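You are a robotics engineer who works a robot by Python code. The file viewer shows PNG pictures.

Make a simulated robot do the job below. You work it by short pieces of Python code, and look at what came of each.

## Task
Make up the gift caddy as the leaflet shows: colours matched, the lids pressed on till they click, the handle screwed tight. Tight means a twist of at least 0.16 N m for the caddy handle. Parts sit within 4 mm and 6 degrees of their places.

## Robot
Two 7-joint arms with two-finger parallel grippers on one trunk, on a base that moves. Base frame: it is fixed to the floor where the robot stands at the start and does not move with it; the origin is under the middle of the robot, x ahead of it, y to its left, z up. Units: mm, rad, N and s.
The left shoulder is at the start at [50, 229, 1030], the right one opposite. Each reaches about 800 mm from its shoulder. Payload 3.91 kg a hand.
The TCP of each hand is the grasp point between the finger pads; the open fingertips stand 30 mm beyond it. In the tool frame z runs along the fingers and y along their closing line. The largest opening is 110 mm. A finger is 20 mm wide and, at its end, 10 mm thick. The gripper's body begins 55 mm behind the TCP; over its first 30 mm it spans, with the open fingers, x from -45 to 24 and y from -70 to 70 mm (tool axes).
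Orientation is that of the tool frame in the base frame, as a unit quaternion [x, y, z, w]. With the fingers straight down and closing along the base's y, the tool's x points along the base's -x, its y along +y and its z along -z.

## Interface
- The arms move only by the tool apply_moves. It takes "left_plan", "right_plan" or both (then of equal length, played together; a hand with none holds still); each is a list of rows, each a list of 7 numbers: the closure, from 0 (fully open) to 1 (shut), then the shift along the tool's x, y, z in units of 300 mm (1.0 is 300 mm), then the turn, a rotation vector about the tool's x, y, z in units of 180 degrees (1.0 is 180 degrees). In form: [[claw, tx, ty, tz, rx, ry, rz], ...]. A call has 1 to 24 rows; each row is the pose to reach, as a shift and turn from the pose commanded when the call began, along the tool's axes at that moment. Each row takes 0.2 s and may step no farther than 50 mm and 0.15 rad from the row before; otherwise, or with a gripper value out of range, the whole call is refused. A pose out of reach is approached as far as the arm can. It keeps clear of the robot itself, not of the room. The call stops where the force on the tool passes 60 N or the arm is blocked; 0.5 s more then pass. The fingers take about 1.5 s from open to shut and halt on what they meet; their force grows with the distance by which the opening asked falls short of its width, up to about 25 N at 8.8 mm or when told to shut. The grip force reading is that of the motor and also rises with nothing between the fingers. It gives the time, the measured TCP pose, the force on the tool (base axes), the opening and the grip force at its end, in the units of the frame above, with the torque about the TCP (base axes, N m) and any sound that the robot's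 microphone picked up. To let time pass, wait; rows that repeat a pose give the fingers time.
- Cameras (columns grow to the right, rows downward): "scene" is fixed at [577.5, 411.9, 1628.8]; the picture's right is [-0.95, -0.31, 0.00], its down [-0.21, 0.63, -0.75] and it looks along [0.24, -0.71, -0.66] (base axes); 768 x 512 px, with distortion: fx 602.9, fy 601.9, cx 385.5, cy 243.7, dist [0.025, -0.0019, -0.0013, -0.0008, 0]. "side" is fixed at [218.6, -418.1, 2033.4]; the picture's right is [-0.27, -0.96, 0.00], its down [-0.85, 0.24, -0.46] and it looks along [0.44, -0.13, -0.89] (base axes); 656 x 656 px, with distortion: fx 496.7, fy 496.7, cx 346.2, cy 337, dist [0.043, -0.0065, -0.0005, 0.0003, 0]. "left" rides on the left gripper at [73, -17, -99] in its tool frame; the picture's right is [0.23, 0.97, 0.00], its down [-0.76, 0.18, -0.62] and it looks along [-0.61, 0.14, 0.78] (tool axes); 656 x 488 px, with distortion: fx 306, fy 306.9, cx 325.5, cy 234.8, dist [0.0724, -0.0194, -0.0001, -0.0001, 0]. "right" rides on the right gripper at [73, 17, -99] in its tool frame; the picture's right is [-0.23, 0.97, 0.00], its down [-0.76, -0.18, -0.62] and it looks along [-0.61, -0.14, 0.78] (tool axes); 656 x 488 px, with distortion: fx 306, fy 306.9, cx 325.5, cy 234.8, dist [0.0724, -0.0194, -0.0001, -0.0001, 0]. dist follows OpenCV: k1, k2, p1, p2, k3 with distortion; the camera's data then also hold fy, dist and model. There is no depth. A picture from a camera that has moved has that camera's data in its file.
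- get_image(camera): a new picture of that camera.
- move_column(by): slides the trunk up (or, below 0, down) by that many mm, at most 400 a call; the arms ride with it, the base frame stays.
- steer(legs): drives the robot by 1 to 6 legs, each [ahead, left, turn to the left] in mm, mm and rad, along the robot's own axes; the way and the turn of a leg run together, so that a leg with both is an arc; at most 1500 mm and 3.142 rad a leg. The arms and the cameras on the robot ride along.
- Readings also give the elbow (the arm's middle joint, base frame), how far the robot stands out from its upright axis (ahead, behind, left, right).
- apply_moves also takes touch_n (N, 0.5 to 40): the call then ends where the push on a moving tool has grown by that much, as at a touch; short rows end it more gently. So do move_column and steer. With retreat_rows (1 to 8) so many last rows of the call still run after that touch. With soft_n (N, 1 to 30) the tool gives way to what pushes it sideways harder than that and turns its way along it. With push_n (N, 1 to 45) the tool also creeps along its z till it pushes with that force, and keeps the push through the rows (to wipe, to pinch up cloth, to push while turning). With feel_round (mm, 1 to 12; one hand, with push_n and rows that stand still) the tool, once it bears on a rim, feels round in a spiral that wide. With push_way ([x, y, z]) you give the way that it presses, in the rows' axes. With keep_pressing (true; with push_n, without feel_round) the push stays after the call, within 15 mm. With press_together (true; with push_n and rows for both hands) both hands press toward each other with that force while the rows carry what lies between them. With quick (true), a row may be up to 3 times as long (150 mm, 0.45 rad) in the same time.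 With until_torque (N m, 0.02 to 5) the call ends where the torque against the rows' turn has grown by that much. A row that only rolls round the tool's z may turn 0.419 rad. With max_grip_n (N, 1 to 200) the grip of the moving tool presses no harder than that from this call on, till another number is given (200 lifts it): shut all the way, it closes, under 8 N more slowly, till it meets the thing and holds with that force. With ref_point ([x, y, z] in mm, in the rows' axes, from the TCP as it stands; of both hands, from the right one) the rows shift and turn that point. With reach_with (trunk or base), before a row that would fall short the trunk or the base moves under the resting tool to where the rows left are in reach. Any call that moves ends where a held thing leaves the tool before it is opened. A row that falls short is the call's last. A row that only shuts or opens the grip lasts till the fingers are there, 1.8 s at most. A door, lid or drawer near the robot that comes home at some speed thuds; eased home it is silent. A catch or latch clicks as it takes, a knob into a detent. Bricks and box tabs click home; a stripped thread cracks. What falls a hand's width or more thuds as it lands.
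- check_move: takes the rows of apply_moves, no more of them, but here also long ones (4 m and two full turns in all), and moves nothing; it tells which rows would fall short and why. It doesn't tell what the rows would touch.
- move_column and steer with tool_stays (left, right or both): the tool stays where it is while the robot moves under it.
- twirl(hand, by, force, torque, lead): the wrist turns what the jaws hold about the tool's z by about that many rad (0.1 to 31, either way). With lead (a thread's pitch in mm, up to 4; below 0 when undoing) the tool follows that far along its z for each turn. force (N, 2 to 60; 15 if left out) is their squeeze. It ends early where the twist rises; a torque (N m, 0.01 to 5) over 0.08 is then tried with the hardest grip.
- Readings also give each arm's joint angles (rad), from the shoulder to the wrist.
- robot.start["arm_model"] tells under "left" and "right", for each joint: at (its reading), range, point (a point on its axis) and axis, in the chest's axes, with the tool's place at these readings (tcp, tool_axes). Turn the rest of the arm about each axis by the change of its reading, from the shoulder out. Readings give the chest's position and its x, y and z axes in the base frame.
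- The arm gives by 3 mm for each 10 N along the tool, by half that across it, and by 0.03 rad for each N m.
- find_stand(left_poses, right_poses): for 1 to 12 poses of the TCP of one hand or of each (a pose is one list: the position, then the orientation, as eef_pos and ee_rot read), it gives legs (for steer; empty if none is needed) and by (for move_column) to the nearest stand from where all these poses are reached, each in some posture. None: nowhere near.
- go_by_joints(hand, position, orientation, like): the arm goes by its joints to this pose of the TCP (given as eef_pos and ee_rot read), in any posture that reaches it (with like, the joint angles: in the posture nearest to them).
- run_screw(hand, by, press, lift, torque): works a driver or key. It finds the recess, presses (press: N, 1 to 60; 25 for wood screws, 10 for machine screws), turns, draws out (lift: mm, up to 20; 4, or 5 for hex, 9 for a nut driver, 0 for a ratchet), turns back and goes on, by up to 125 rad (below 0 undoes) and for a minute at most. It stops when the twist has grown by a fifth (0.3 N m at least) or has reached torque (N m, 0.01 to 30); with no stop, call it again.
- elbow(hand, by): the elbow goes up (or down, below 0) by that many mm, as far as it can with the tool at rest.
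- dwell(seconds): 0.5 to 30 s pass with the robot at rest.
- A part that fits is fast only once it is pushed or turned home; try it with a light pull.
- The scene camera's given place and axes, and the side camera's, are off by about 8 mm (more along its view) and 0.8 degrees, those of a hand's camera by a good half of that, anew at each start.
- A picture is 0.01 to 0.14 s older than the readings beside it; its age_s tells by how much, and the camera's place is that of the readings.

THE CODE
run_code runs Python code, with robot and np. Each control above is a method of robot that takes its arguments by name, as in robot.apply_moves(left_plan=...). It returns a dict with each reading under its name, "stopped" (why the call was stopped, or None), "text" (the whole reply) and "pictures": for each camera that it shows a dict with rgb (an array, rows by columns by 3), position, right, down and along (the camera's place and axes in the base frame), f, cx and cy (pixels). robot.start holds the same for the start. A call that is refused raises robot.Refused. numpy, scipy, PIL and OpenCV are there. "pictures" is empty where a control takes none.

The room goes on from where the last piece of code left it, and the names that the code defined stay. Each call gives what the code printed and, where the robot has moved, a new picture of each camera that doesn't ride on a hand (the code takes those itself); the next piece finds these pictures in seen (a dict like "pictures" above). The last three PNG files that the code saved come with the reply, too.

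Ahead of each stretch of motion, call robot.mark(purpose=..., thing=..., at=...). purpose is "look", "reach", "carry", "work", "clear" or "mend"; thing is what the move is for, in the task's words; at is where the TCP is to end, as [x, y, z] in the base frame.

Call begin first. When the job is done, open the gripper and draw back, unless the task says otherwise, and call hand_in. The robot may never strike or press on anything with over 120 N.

Request:
begin()

```text
The code runs in /workdir/runs/start0.
time_s: 0.0
left_eef_pos: [470.1, 97.2, 985.4]
left_ee_rot: [0.0, 1.0, 0.0, 0.001]
left_contact_force: [-0.6, -0.4, 0.0]
left_wrist_torque: [-0.02, 0.01, -0.04]
left_width: 109.9
left_finger_force: 0.1
left_joint angles: [1.604, 0.412, -1.145, 1.548, 1.595, -2.011, 1.147]
left_elbow: [340.4, 336.2, 1048.7]
right_eef_pos: [155.3, -471.0, 997.6]
right_ee_rot: [0.0, 1.0, -0.001, 0.0]
right_contact_force: [0.2, -0.1, -0.2]
right_wrist_torque: [0.0, 0.01, 0.0]
right_width: 110.2
right_finger_force: 0.0
right_joint angles: [1.986, -0.061, 1.189, 2.218, 0.998, 1.618, 0.888]
right_elbow: [332.6, -230.0, 1164.1]
trunk travel left (down, up): [-250.0, 253.0]
robot x, y, heading: [-0.3, 0.8, 0.002]
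stands out: [516.0, 295.0, 407.0, 541.0]
chest position: [-0.1, 0.2, 1029.8]
chest axes: [[1.0, 0.0, 0.0], [0.0, 1.0, 0.0], [0.0, 0.0, 1.0]]
at 0 s; pictures: scene, side
```

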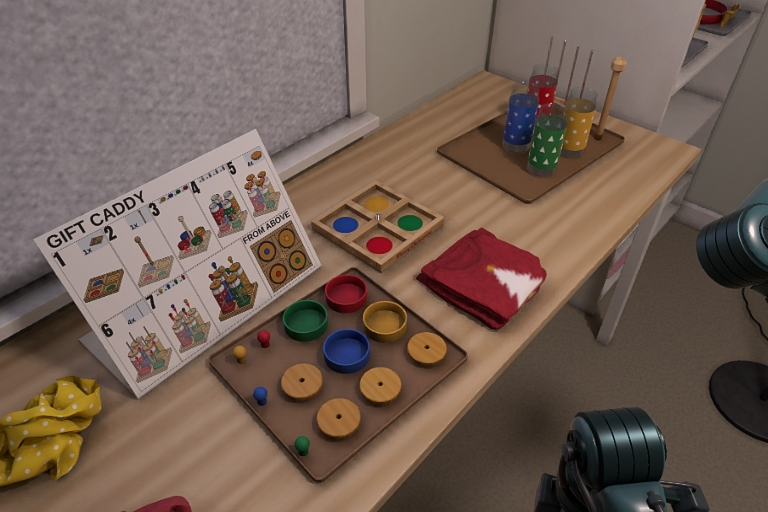

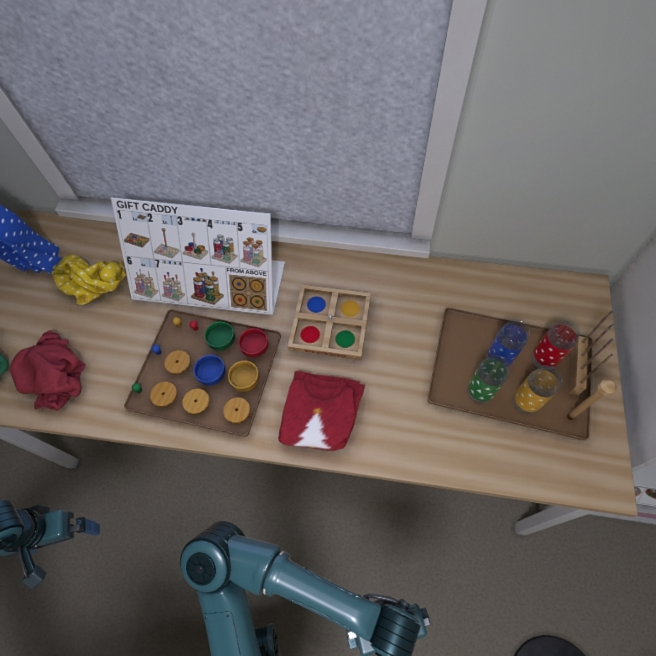

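```python
import numpy as np, cv2
from PIL import Image
st=robot.start
print(st.keys())
for k,v in st['pictures'].items():
    print(k,{a:(b if a!='rgb' else b.shape) for a,b in v.items()})
print(st['arm_model'])
def crop(im,box,s,name):
    x0,y0,x1,y1=box
    c=cv2.resize(im[y0:y1,x0:x1],None,fx=s,fy=s,interpolation=cv2.INTER_CUBIC)
    Image.fromarray(c).save(name)
sc=st['pictures']['scene']['rgb']; sd=st['pictures']['side']['rgb']
crop(sc,(20,120,340,410),4,'a.png')
crop(sd,(100,185,300,325),6,'b.png')
crop(sc,(420,20,660,220),5,'c.png')
```

```text
dict_keys(['stopped', 'text', 'time_s', 'left_eef_pos', 'left_ee_rot', 'left_contact_force', 'left_wrist_torque', 'left_width', 'left_finger_force', 'left_joint angles', 'left_elbow', 'right_eef_pos', 'right_ee_rot', 'right_contact_force', 'right_wrist_torque', 'right_width', 'right_finger_force', 'right_joint angles', 'right_elbow', 'trunk travel left (down, up)', 'robot x, y, heading', 'stands out', 'chest position', 'chest axes', 'pictures', 'arm_model'])
scene {'position': array([ 577.5,  411.9, 1628.8]), 'right': array([-0.9495, -0.3138,  0.    ]), 'down': array([-0.2068,  0.6257, -0.7521]), 'along': array([ 0.236 , -0.7141, -0.659 ]), 'f': 602.9, 'cx': 385.5, 'cy': 243.7, 'fy': 601.9, 'dist': array([ 0.025 , -0.0019, -0.0013, -0.0008,  0.    ]), 'model': 'radial', 'age_s': 0.036, 'rgb': (512, 768, 3)}
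right {'position': array([  82. , -453.1, 1096.4]), 'right': array([ 2.280e-01,  9.736e-01, -4.000e-04]), 'down': array([ 0.7616, -0.178 ,  0.6231]), 'along': array([ 0.6067, -0.1423, -0.7821]), 'f': 306.0, 'cx': 325.5, 'cy': 234.8, 'fy': 306.9, 'dist': array([ 0.0724, -0.0194, -0.0001, -0.0001,  0.    ]), 'model': 'radial', 'age_s': 0.038, 'rgb': (488, 656, 3)}
left {'position': array([ 395.6,   80.6, 1085.6]), 'right': array([-2.291e-01,  9.734e-01, -4.000e-04]), 'down': array([0.7608, 0.1793, 0.6237]), 'along': array([ 0.6072,  0.1426, -0.7817]), 'f': 306.0, 'cx': 325.5, 'cy': 234.8, 'fy': 306.9, 'dist': array([ 0.0724, -0.0194, -0.0001, -0.0001,  0.    ]), 'model': 'radial', 'age_s': 0.03, 'rgb': (488, 656, 3)}
side {'position': array([ 218.6, -418.1, 2033.4]), 'right': array([-0.2727, -0.9621,  0.    ]), 'down': array([-0.8533,  0.2419, -0.462 ]), 'along': array([ 0.4445, -0.126 , -0.8869]), 'f': 496.7, 'cx': 346.2, 'cy': 337.0, 'fy': 496.7, 'dist': array([ 0.043 , -0.0065, -0.0005,  0.0003,  0.    ]), 'model': 'radial', 'age_s': 0.017, 'rgb': (656, 656, 3)}
{'left': {'at': [1.60483, 0.4126, -1.14581, 1.54776, 1.59453, -2.0101, 1.1472], 'range': [[-1.15192, 2.96706], [-0.40143, 2.56563], [-2.56563, 2.56563], [0.03491, 2.51327], [-2.86234, 2.86234], [-2.00713, 2.00713], [-3.00197, 3.00197]], 'point': [[50.0, 164.6, 0.0], [50.0, 229.0, 0.0], [135.1, 266.3, 2.9], [340.8, 336.6, 18.1], [394.7, 265.8, 59.4], [470.6, 97.5, 146.1], [470.6, 97.5, 91.1]], 'axis': [[0.0, -1.0, 0.0], [-0.0339, 0.0, 0.9994], [-0.9155, -0.4011, -0.0311], [0.1962, -0.3777, -0.9049], [-0.3722, 0.8251, -0.4251], [-0.9116, -0.4112, 0.0001], [0.0002, -0.0001, 1.0]], 'slides': [False, False, False, False, False, False, False], 'tcp': [470.6, 97.5, -43.9], 'tool_axes': [[-1.0, -0.0002, 0.0002], [-0.0002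, 1.0, 0.0001], [-0.0002, 0.0001, -1.0]]}, 'right': {'at': [1.98671, -0.06109, 1.18839, 2.21866, 0.99815, 1.61792, 0.88855], 'range': [[-1.15192, 2.96706], [-0.40143, 2.56563], [-2.56563, 2.56563], [0.03491, 2.51327], [-2.86234, 2.86234], [-2.00713, 2.00713], [-3.00197, 3.00197]], 'point': [[50.0, -164.6, 0.0], [50.0, -229.0, 0.0], [134.9, -223.3, 37.5], [331.1, -228.6, 132.3], [284.0, -313.2, 147.6], [155.5, -471.4, 157.2], [155.5, -471.4, 102.2]], 'axis': [[0.0, -1.0, 0.0], [0.404, 0.0, -0.9148], [0.9131, 0.0611, 0.4032], [0.3957, -0.3725, -0.8395], [-0.6298, -0.7753, 0.0471], [0.7762, -0.6305, 0.0], [0.0001, 0.0, -1.0]], 'slides': [False, False, False, False, False, False, False], 'tcp': [155.5, -471.4, -32.8], 'tool_axes': [[-1.0, 0.0001, -0.0001], [0.0001, 1.0, 0.0], [0.0001, 0.0, -1.0]]}}
at 0 s; pictures: a.png, b.png, c.png
```

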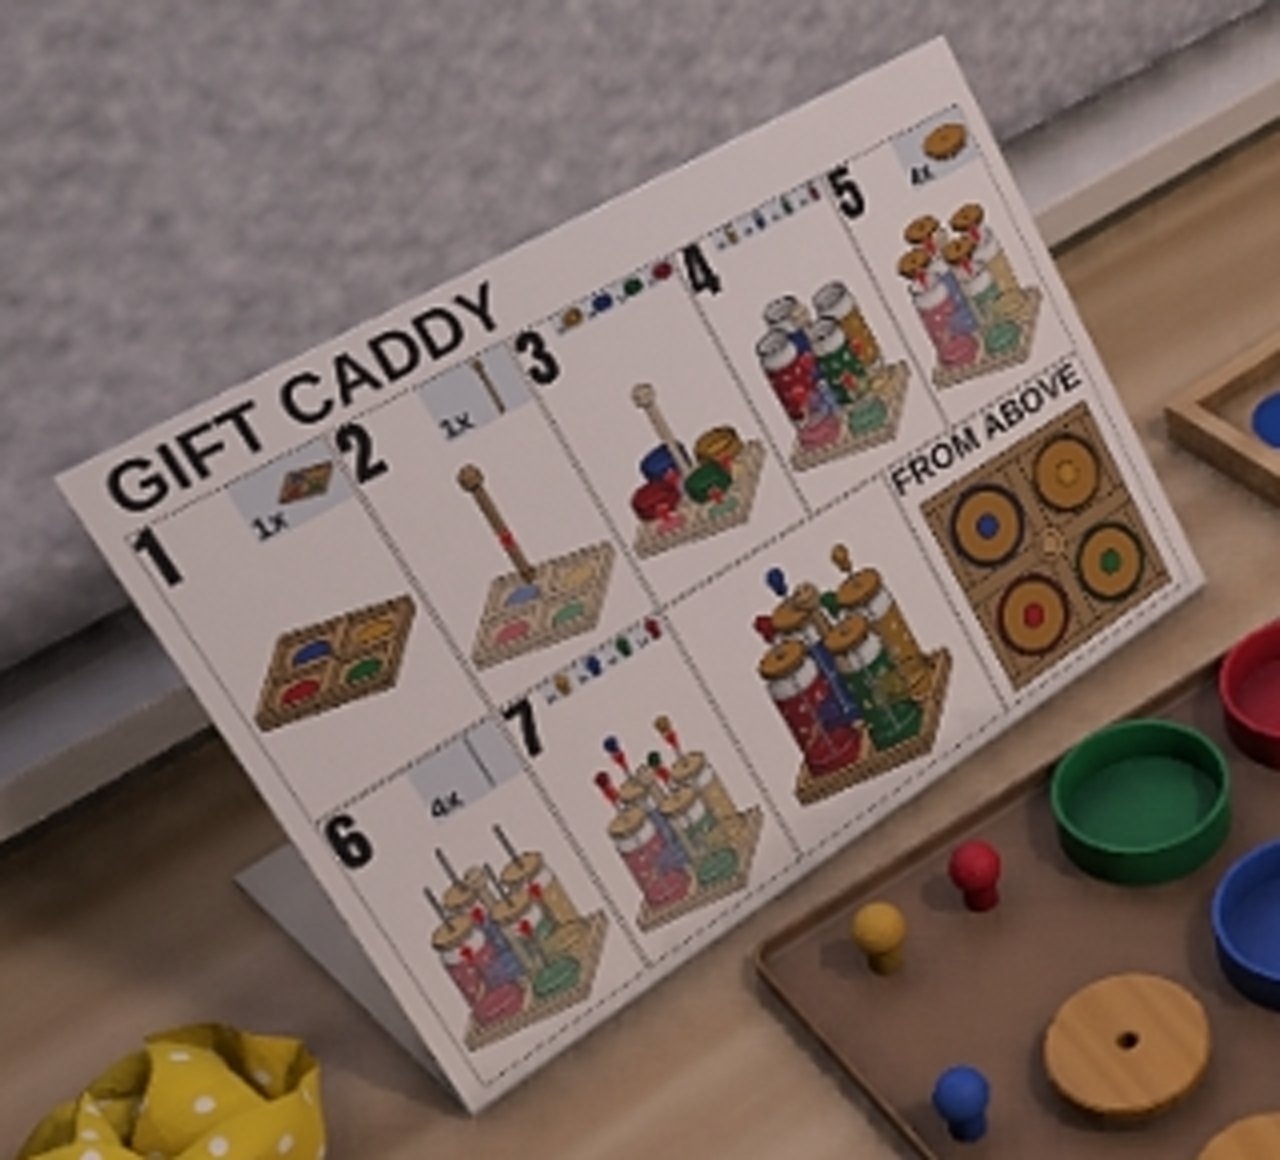

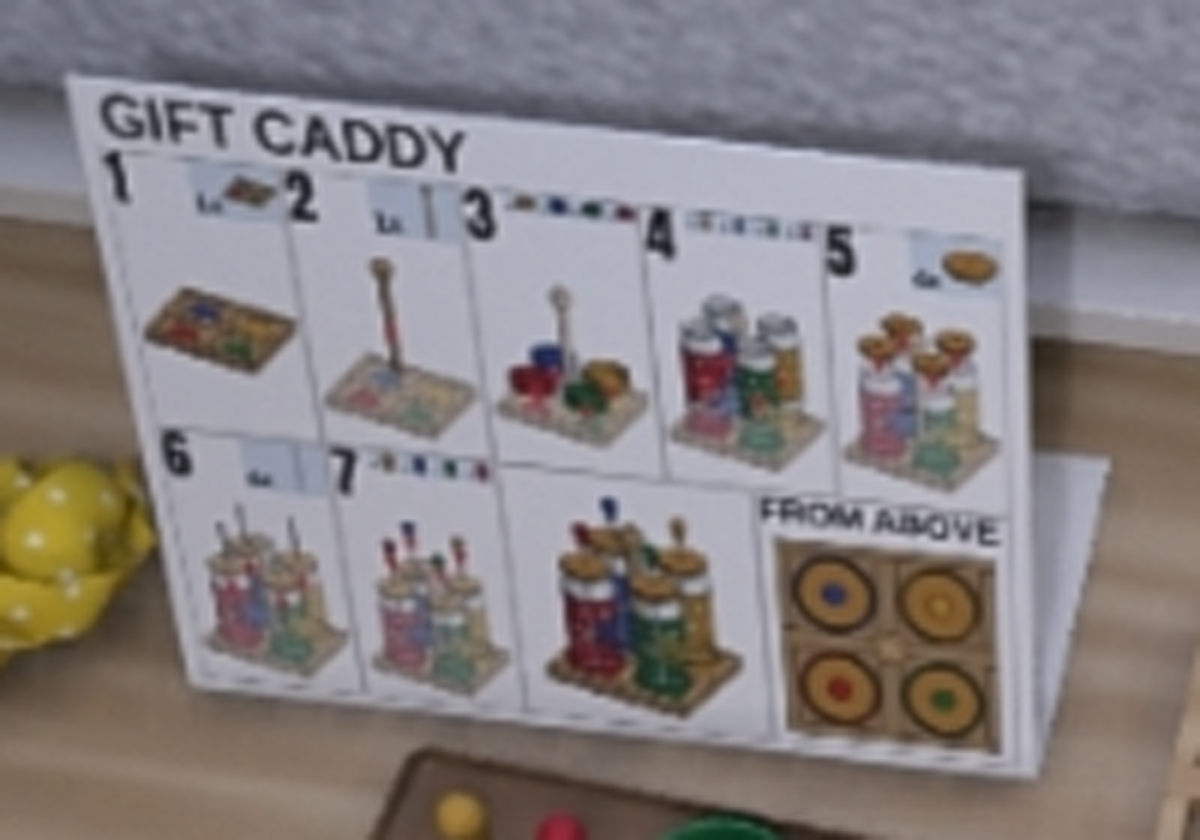

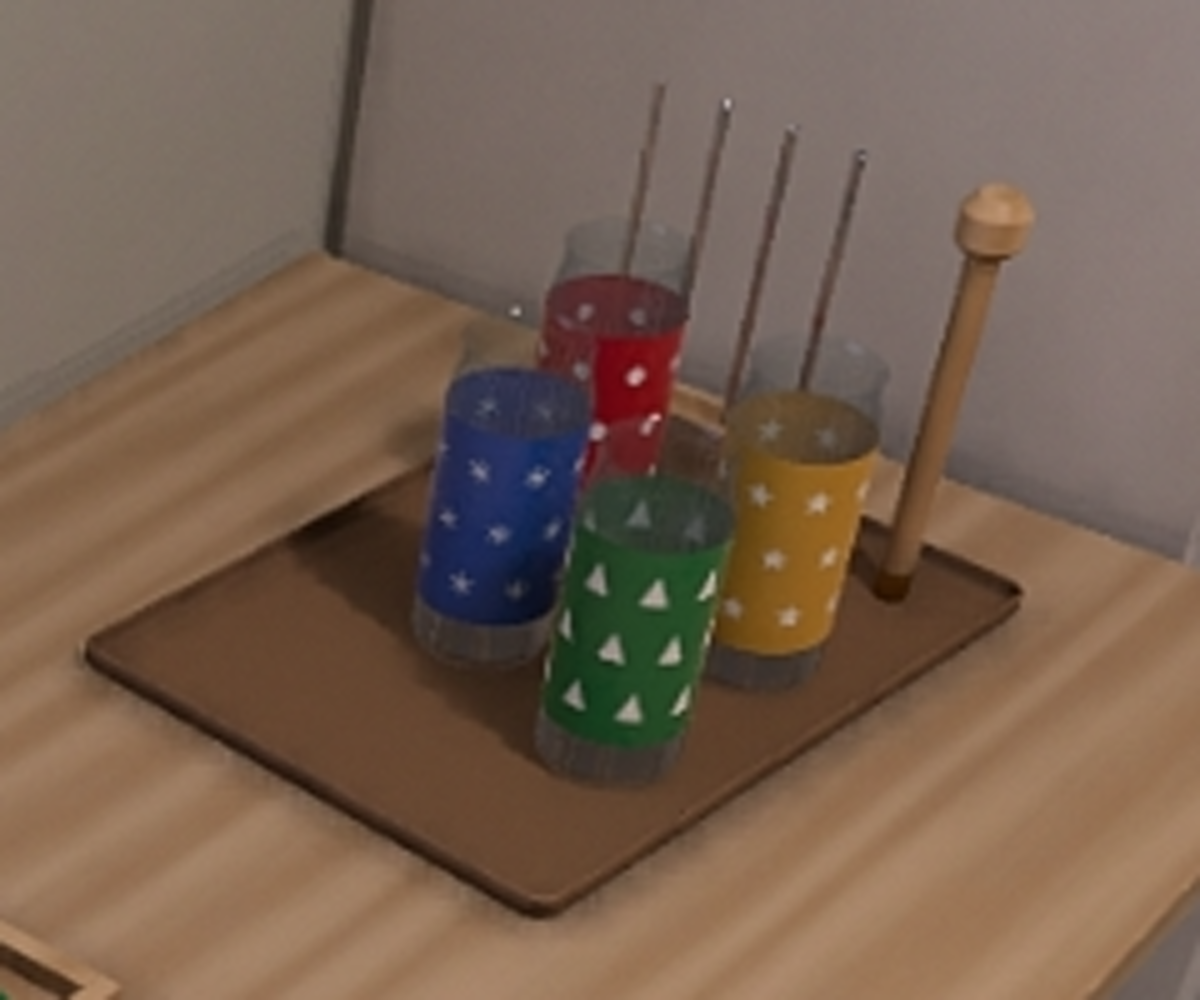

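```python
L=st['pictures']['left']['rgb']; R=st['pictures']['right']['rgb']
Image.fromarray(np.hstack([L,R])).save('a.png')
crop(sd,(420,290,640,450),6,'b.png')
crop(sc,(190,170,480,490),4,'c.png')
```

```text
at 0 s; pictures: a.png, b.png, c.png
```

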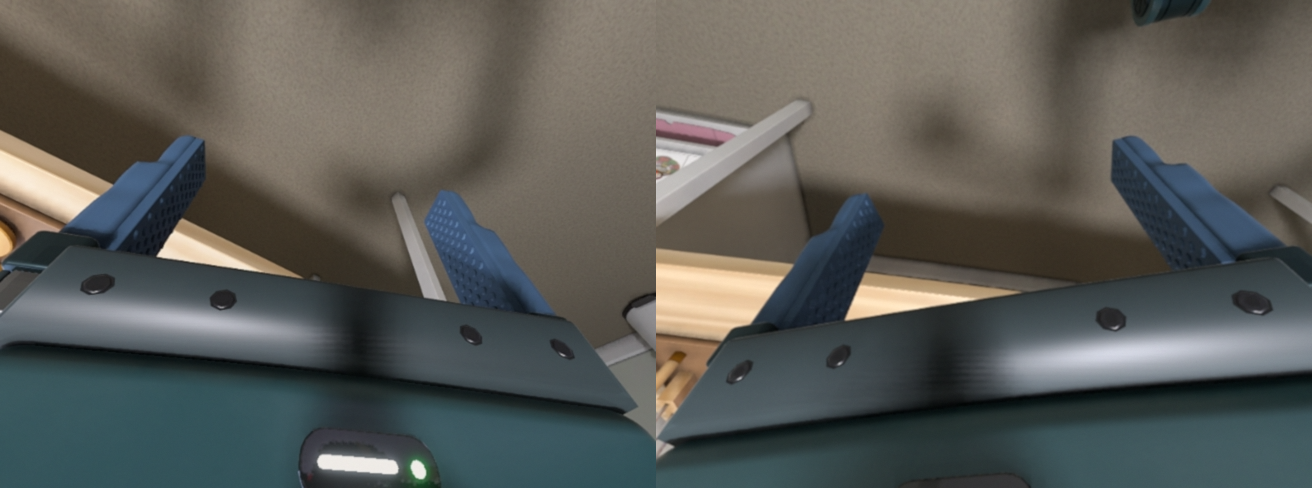

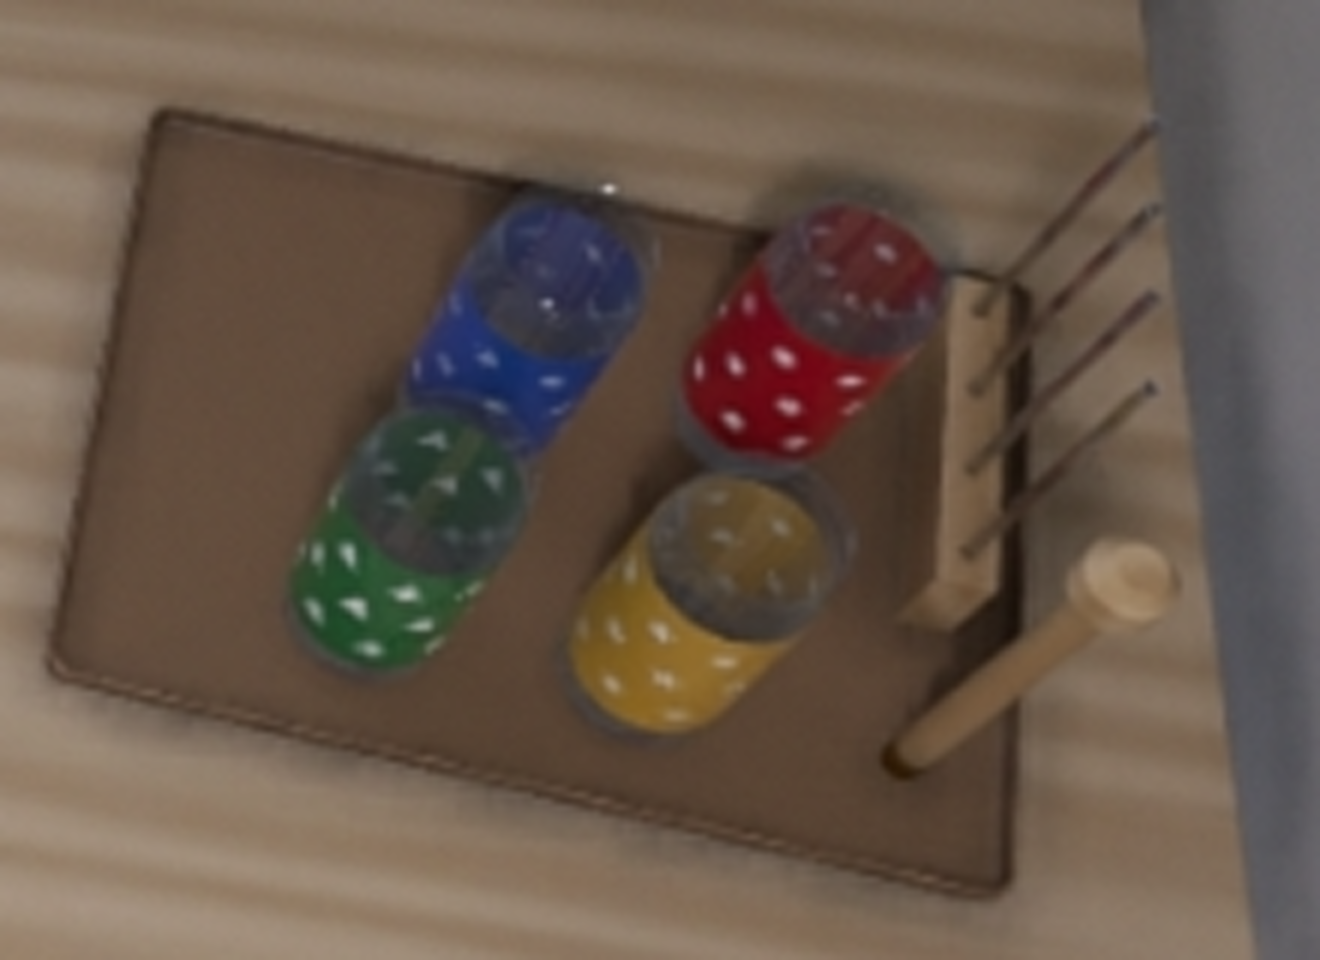

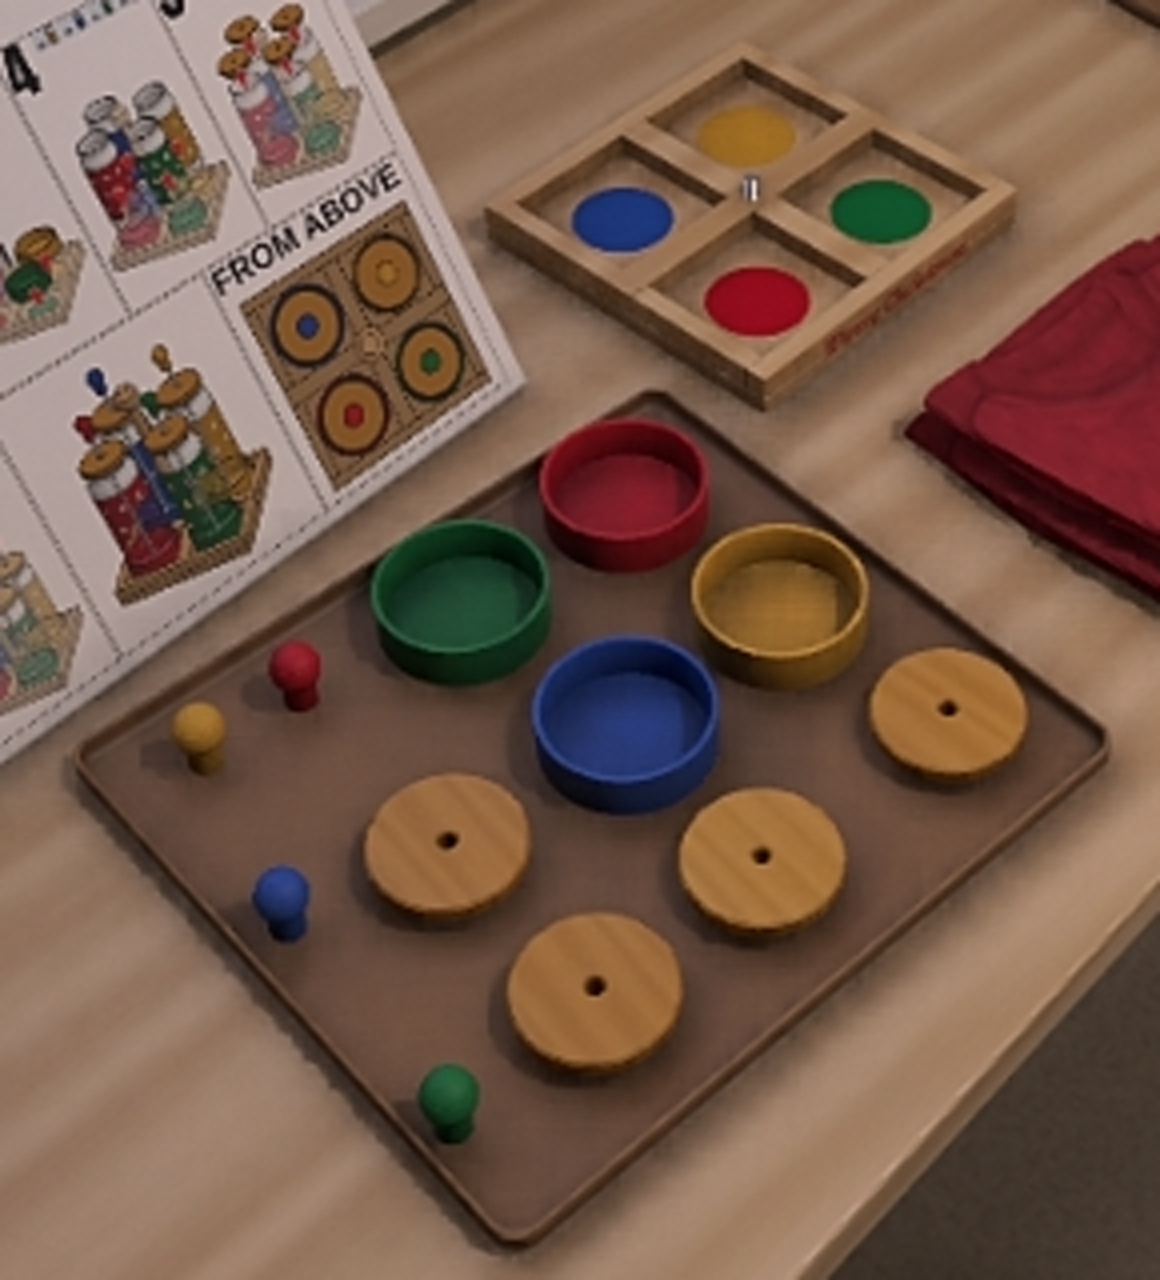

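```python
from scipy.spatial.transform import Rotation as Rot
from scipy.optimize import least_squares
import time, pickle
def getpic(cam,n=1):
    ims=[]
    for i in range(n):
        r=robot.get_image(camera=cam)
        p=r['pictures'][cam] if 'pictures' in r else r
        ims.append(p['rgb'].astype(np.float32))
    p=dict(p); p['rgb']=np.clip(np.mean(ims,0)+.5,0,255).astype(np.uint8)
    return p
t=time.time()
r=robot.get_image(camera='scene'); print(r.keys(), r['text'], time.time()-t)
S0=getpic('scene',6); D0=getpic('side',6); print(time.time()-t)
print(np.abs(S0['rgb'].astype(int)-sc).mean())
def K(p): return np.array([[p['f'],0,p['cx']],[0,p['fy'],p['cy']],[0,0,1.]])
def Rc(p):
    M=np.array([p['right'],p['down'],p['along']],float)
    u,s,vt=np.linalg.svd(M); return u@vt
def ray(p,uv):
    n=cv2.undistortPoints(np.array(uv,float).reshape(-1,1,2),K(p),np.array(p['dist'],float)).reshape(-1,2)
    d=np.c_[n,np.ones(len(n))]@Rc(p); d/=np.linalg.norm(d,axis=1)[:,None]
    return d[0] if np.ndim(uv)==1 else d
def proj(p,X):
    X=np.array(X,float); Y=(X.reshape(-1,3)-p['position'])@Rc(p).T
    uv=cv2.projectPoints(Y.reshape(-1,1,3),np.zeros(3),np.zeros(3),K(p),np.array(p['dist'],float))[0].reshape(-1,2)
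    return uv[0] if X.ndim==1 else uv
def onz(p,uv,z):
    d=ray(p,uv); o=np.array(p['position'],float)
    return o+d*((z-o[2])/d[...,2:3])
def tri(*obs):
    A=np.zeros((3,3));b=np.zeros(3)
    for p,uv in obs:
        d=ray(p,uv);M=np.eye(3)-np.outer(d,d);A+=M;b+=M@p['position']
    X=np.linalg.solve(A,b)
    return X,[float(np.linalg.norm(np.cross(X-p['position'],ray(p,uv)))) for p,uv in obs]
def zoom(p,box,s,name,grid=10,pts=None,gamma=None):
    im=p['rgb'] if isinstance(p,dict) else p
    x0,y0,x1,y1=[int(v) for v in box]
    x0=max(x0,0);y0=max(y0,0);x1=min(x1,im.shape[1]);y1=min(y1,im.shape[0])
    c=im[y0:y1,x0:x1]
    if gamma: c=(255*(c/255.)**gamma).astype(np.uint8)
    c=cv2.resize(c,None,fx=s,fy=s,interpolation=cv2.INTER_CUBIC).copy()
    f=lambda u,v:((u-x0+.5)*s-.5,(v-y0+.5)*s-.5)
    if grid:
        for u in range(-(-x0//grid)*grid,x1,grid):
            a=int(round(f(u,0)[0])); cv2.line(c,(a,0),(a,8),(255,255,0),1); cv2.putText(c,str(u),(a-12,20),0,.38,(255,255,0),1)
        for v in range(-(-y0//grid)*grid,y1,grid):
            a=int(round(f(0,v)[1])); cv2.line(c,(0,a),(8,a),(255,255,0),1); cv2.putText(c,str(v),(10,a+4),0,.38,(255,255,0),1)
    if pts is not None:
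        for u,v in np.array(pts).reshape(-1,2):
            a,b=f(u,v)
            if abs(a)<1e4 and abs(b)<1e4: cv2.circle(c,(int(a*16),int(b*16)),20,(0,255,255),-1,cv2.LINE_AA,4)
    if name: Image.fromarray(c).save(name)
    return c
zoom(D0,(115,275,385,455),5,'a.png')
zoom(S0,(300,170,460,280),8,'b.png')
zoom(D0,(280,275,385,370),10,'c.png')
```

```text
dict_keys(['stopped', 'text', 'taken', 'pictures']) taken 2.0248029232025146
20.7615647315979
0.6190753512912326
at 0 s; pictures: a.png, b.png, c.png
```

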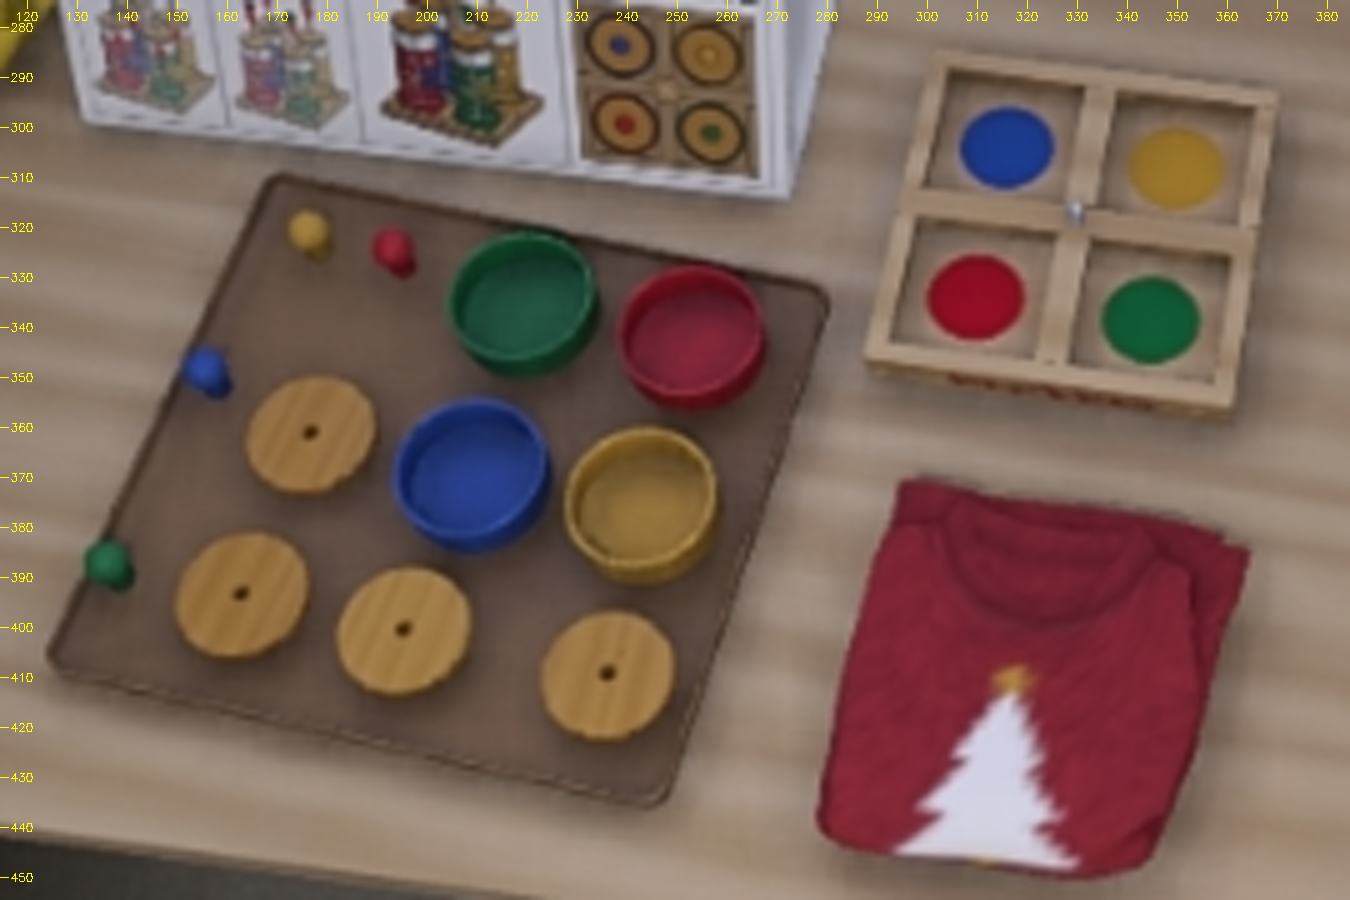

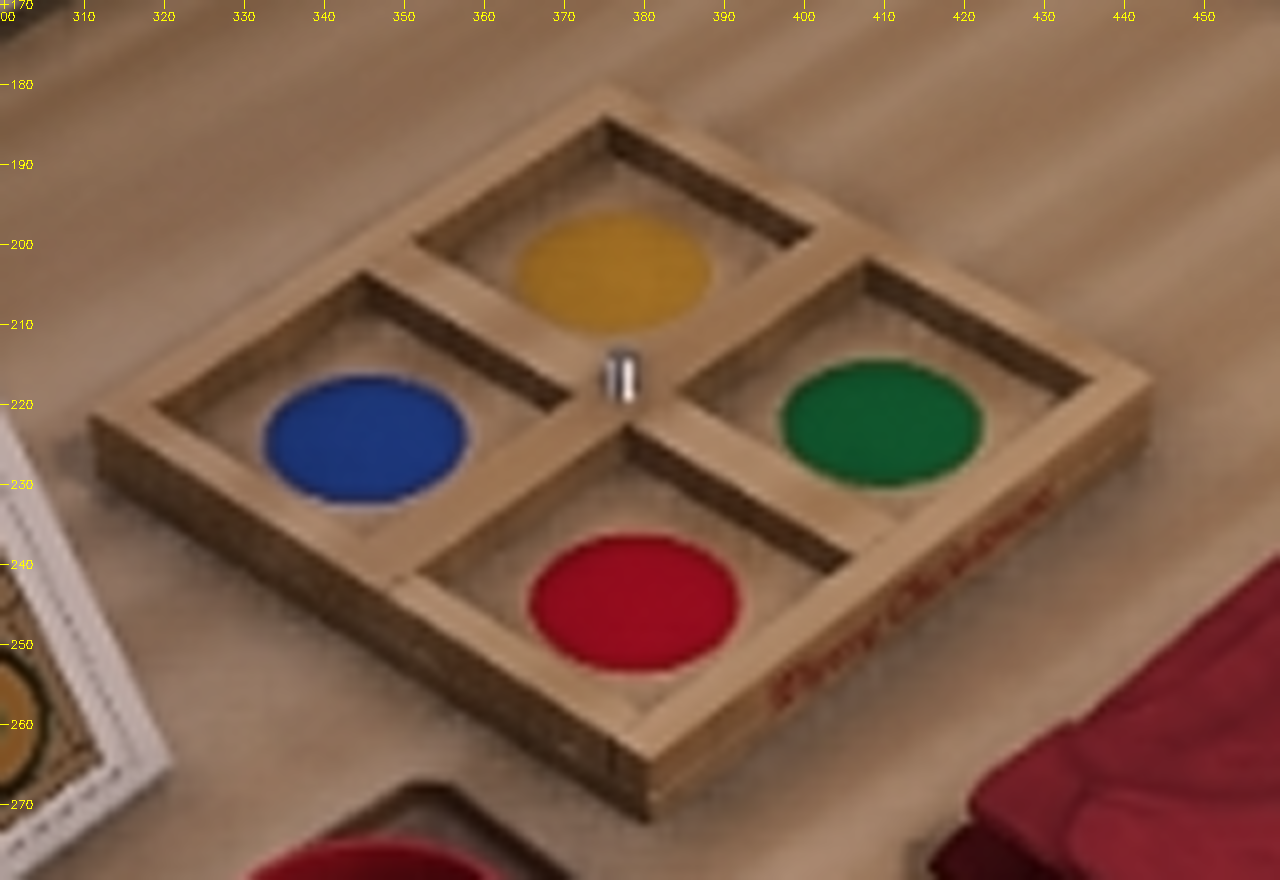

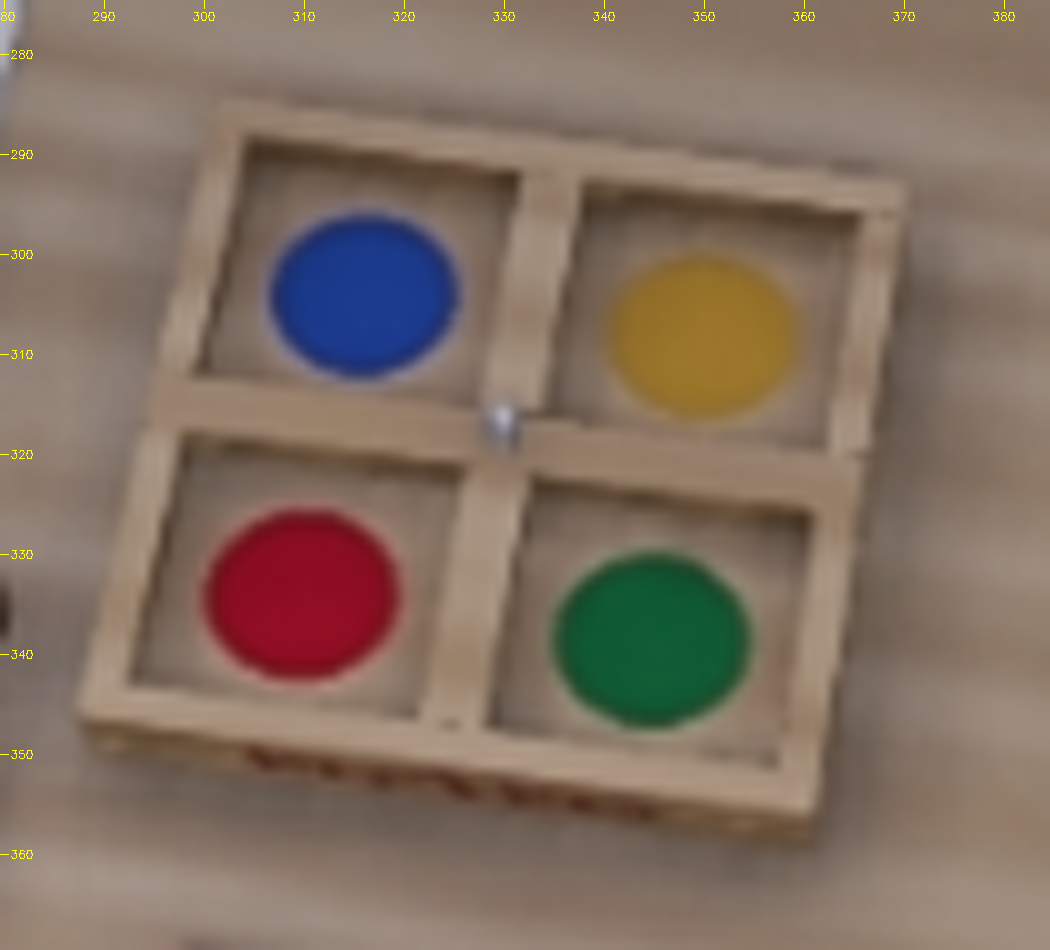

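```python
zoom(S0,(200,260,475,490),5,'a.png')
zoom(S0,(490,25,640,185),8,'b.png')
zoom(D0,(460,300,630,430),8,'c.png')
P={'blue':((345.2,224.4),(316.0,304.2)),'yel':((376.3,203.5),(349.9,308.2)),'red':((378.8,244.9),(309.8,334.1)),'grn':((409.7,222.4),(344.8,338.5)),
'c_bl':((310.6,221.4),(301.8,284.4)),'c_red':((381,264.6),(287.6,346)),'c_gr':((443.8,217),(361.2,355.8)),'c_ye':((375,180.3),(370.5,293)),
'stud':((377.2,213.9),(329.9,315.6))}
for k,(a,b) in P.items(): print(k,*tri((S0,a),(D0,b)))
```

```text
blue [ 982.79017266 -541.23290305  777.45558953] [4.667390817258877, 4.667390817258832]
yel [ 941.64139514 -633.75199093  778.48682494] [4.6541450895521095, 4.654145089552171]
red [ 890.24345552 -499.65221445  777.474697  ] [4.3117151727483085, 4.311715172748332]
grn [ 848.95688771 -592.17611662  778.30578671] [4.4181334775735355, 4.4181334775732335]
c_bl [1054.77867041 -516.19229285  787.40305134] [4.053205743997602, 4.053205743997495]
c_red [ 862.47650437 -429.94887365  790.89089927] [3.4261630573643473, 3.426163057363942]
c_gr [ 778.56958674 -619.64514543  790.50991475] [4.45839257533547, 4.458392575335423]
c_ye [ 969.11113107 -705.00343551  789.7225849 ] [4.856344541605531, 4.85634454160582]
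stud [ 917.35864716 -567.31803472  804.73040916] [3.576684941690312, 3.5766849416904303]
at 0 s; pictures: a.png, b.png, c.png
```

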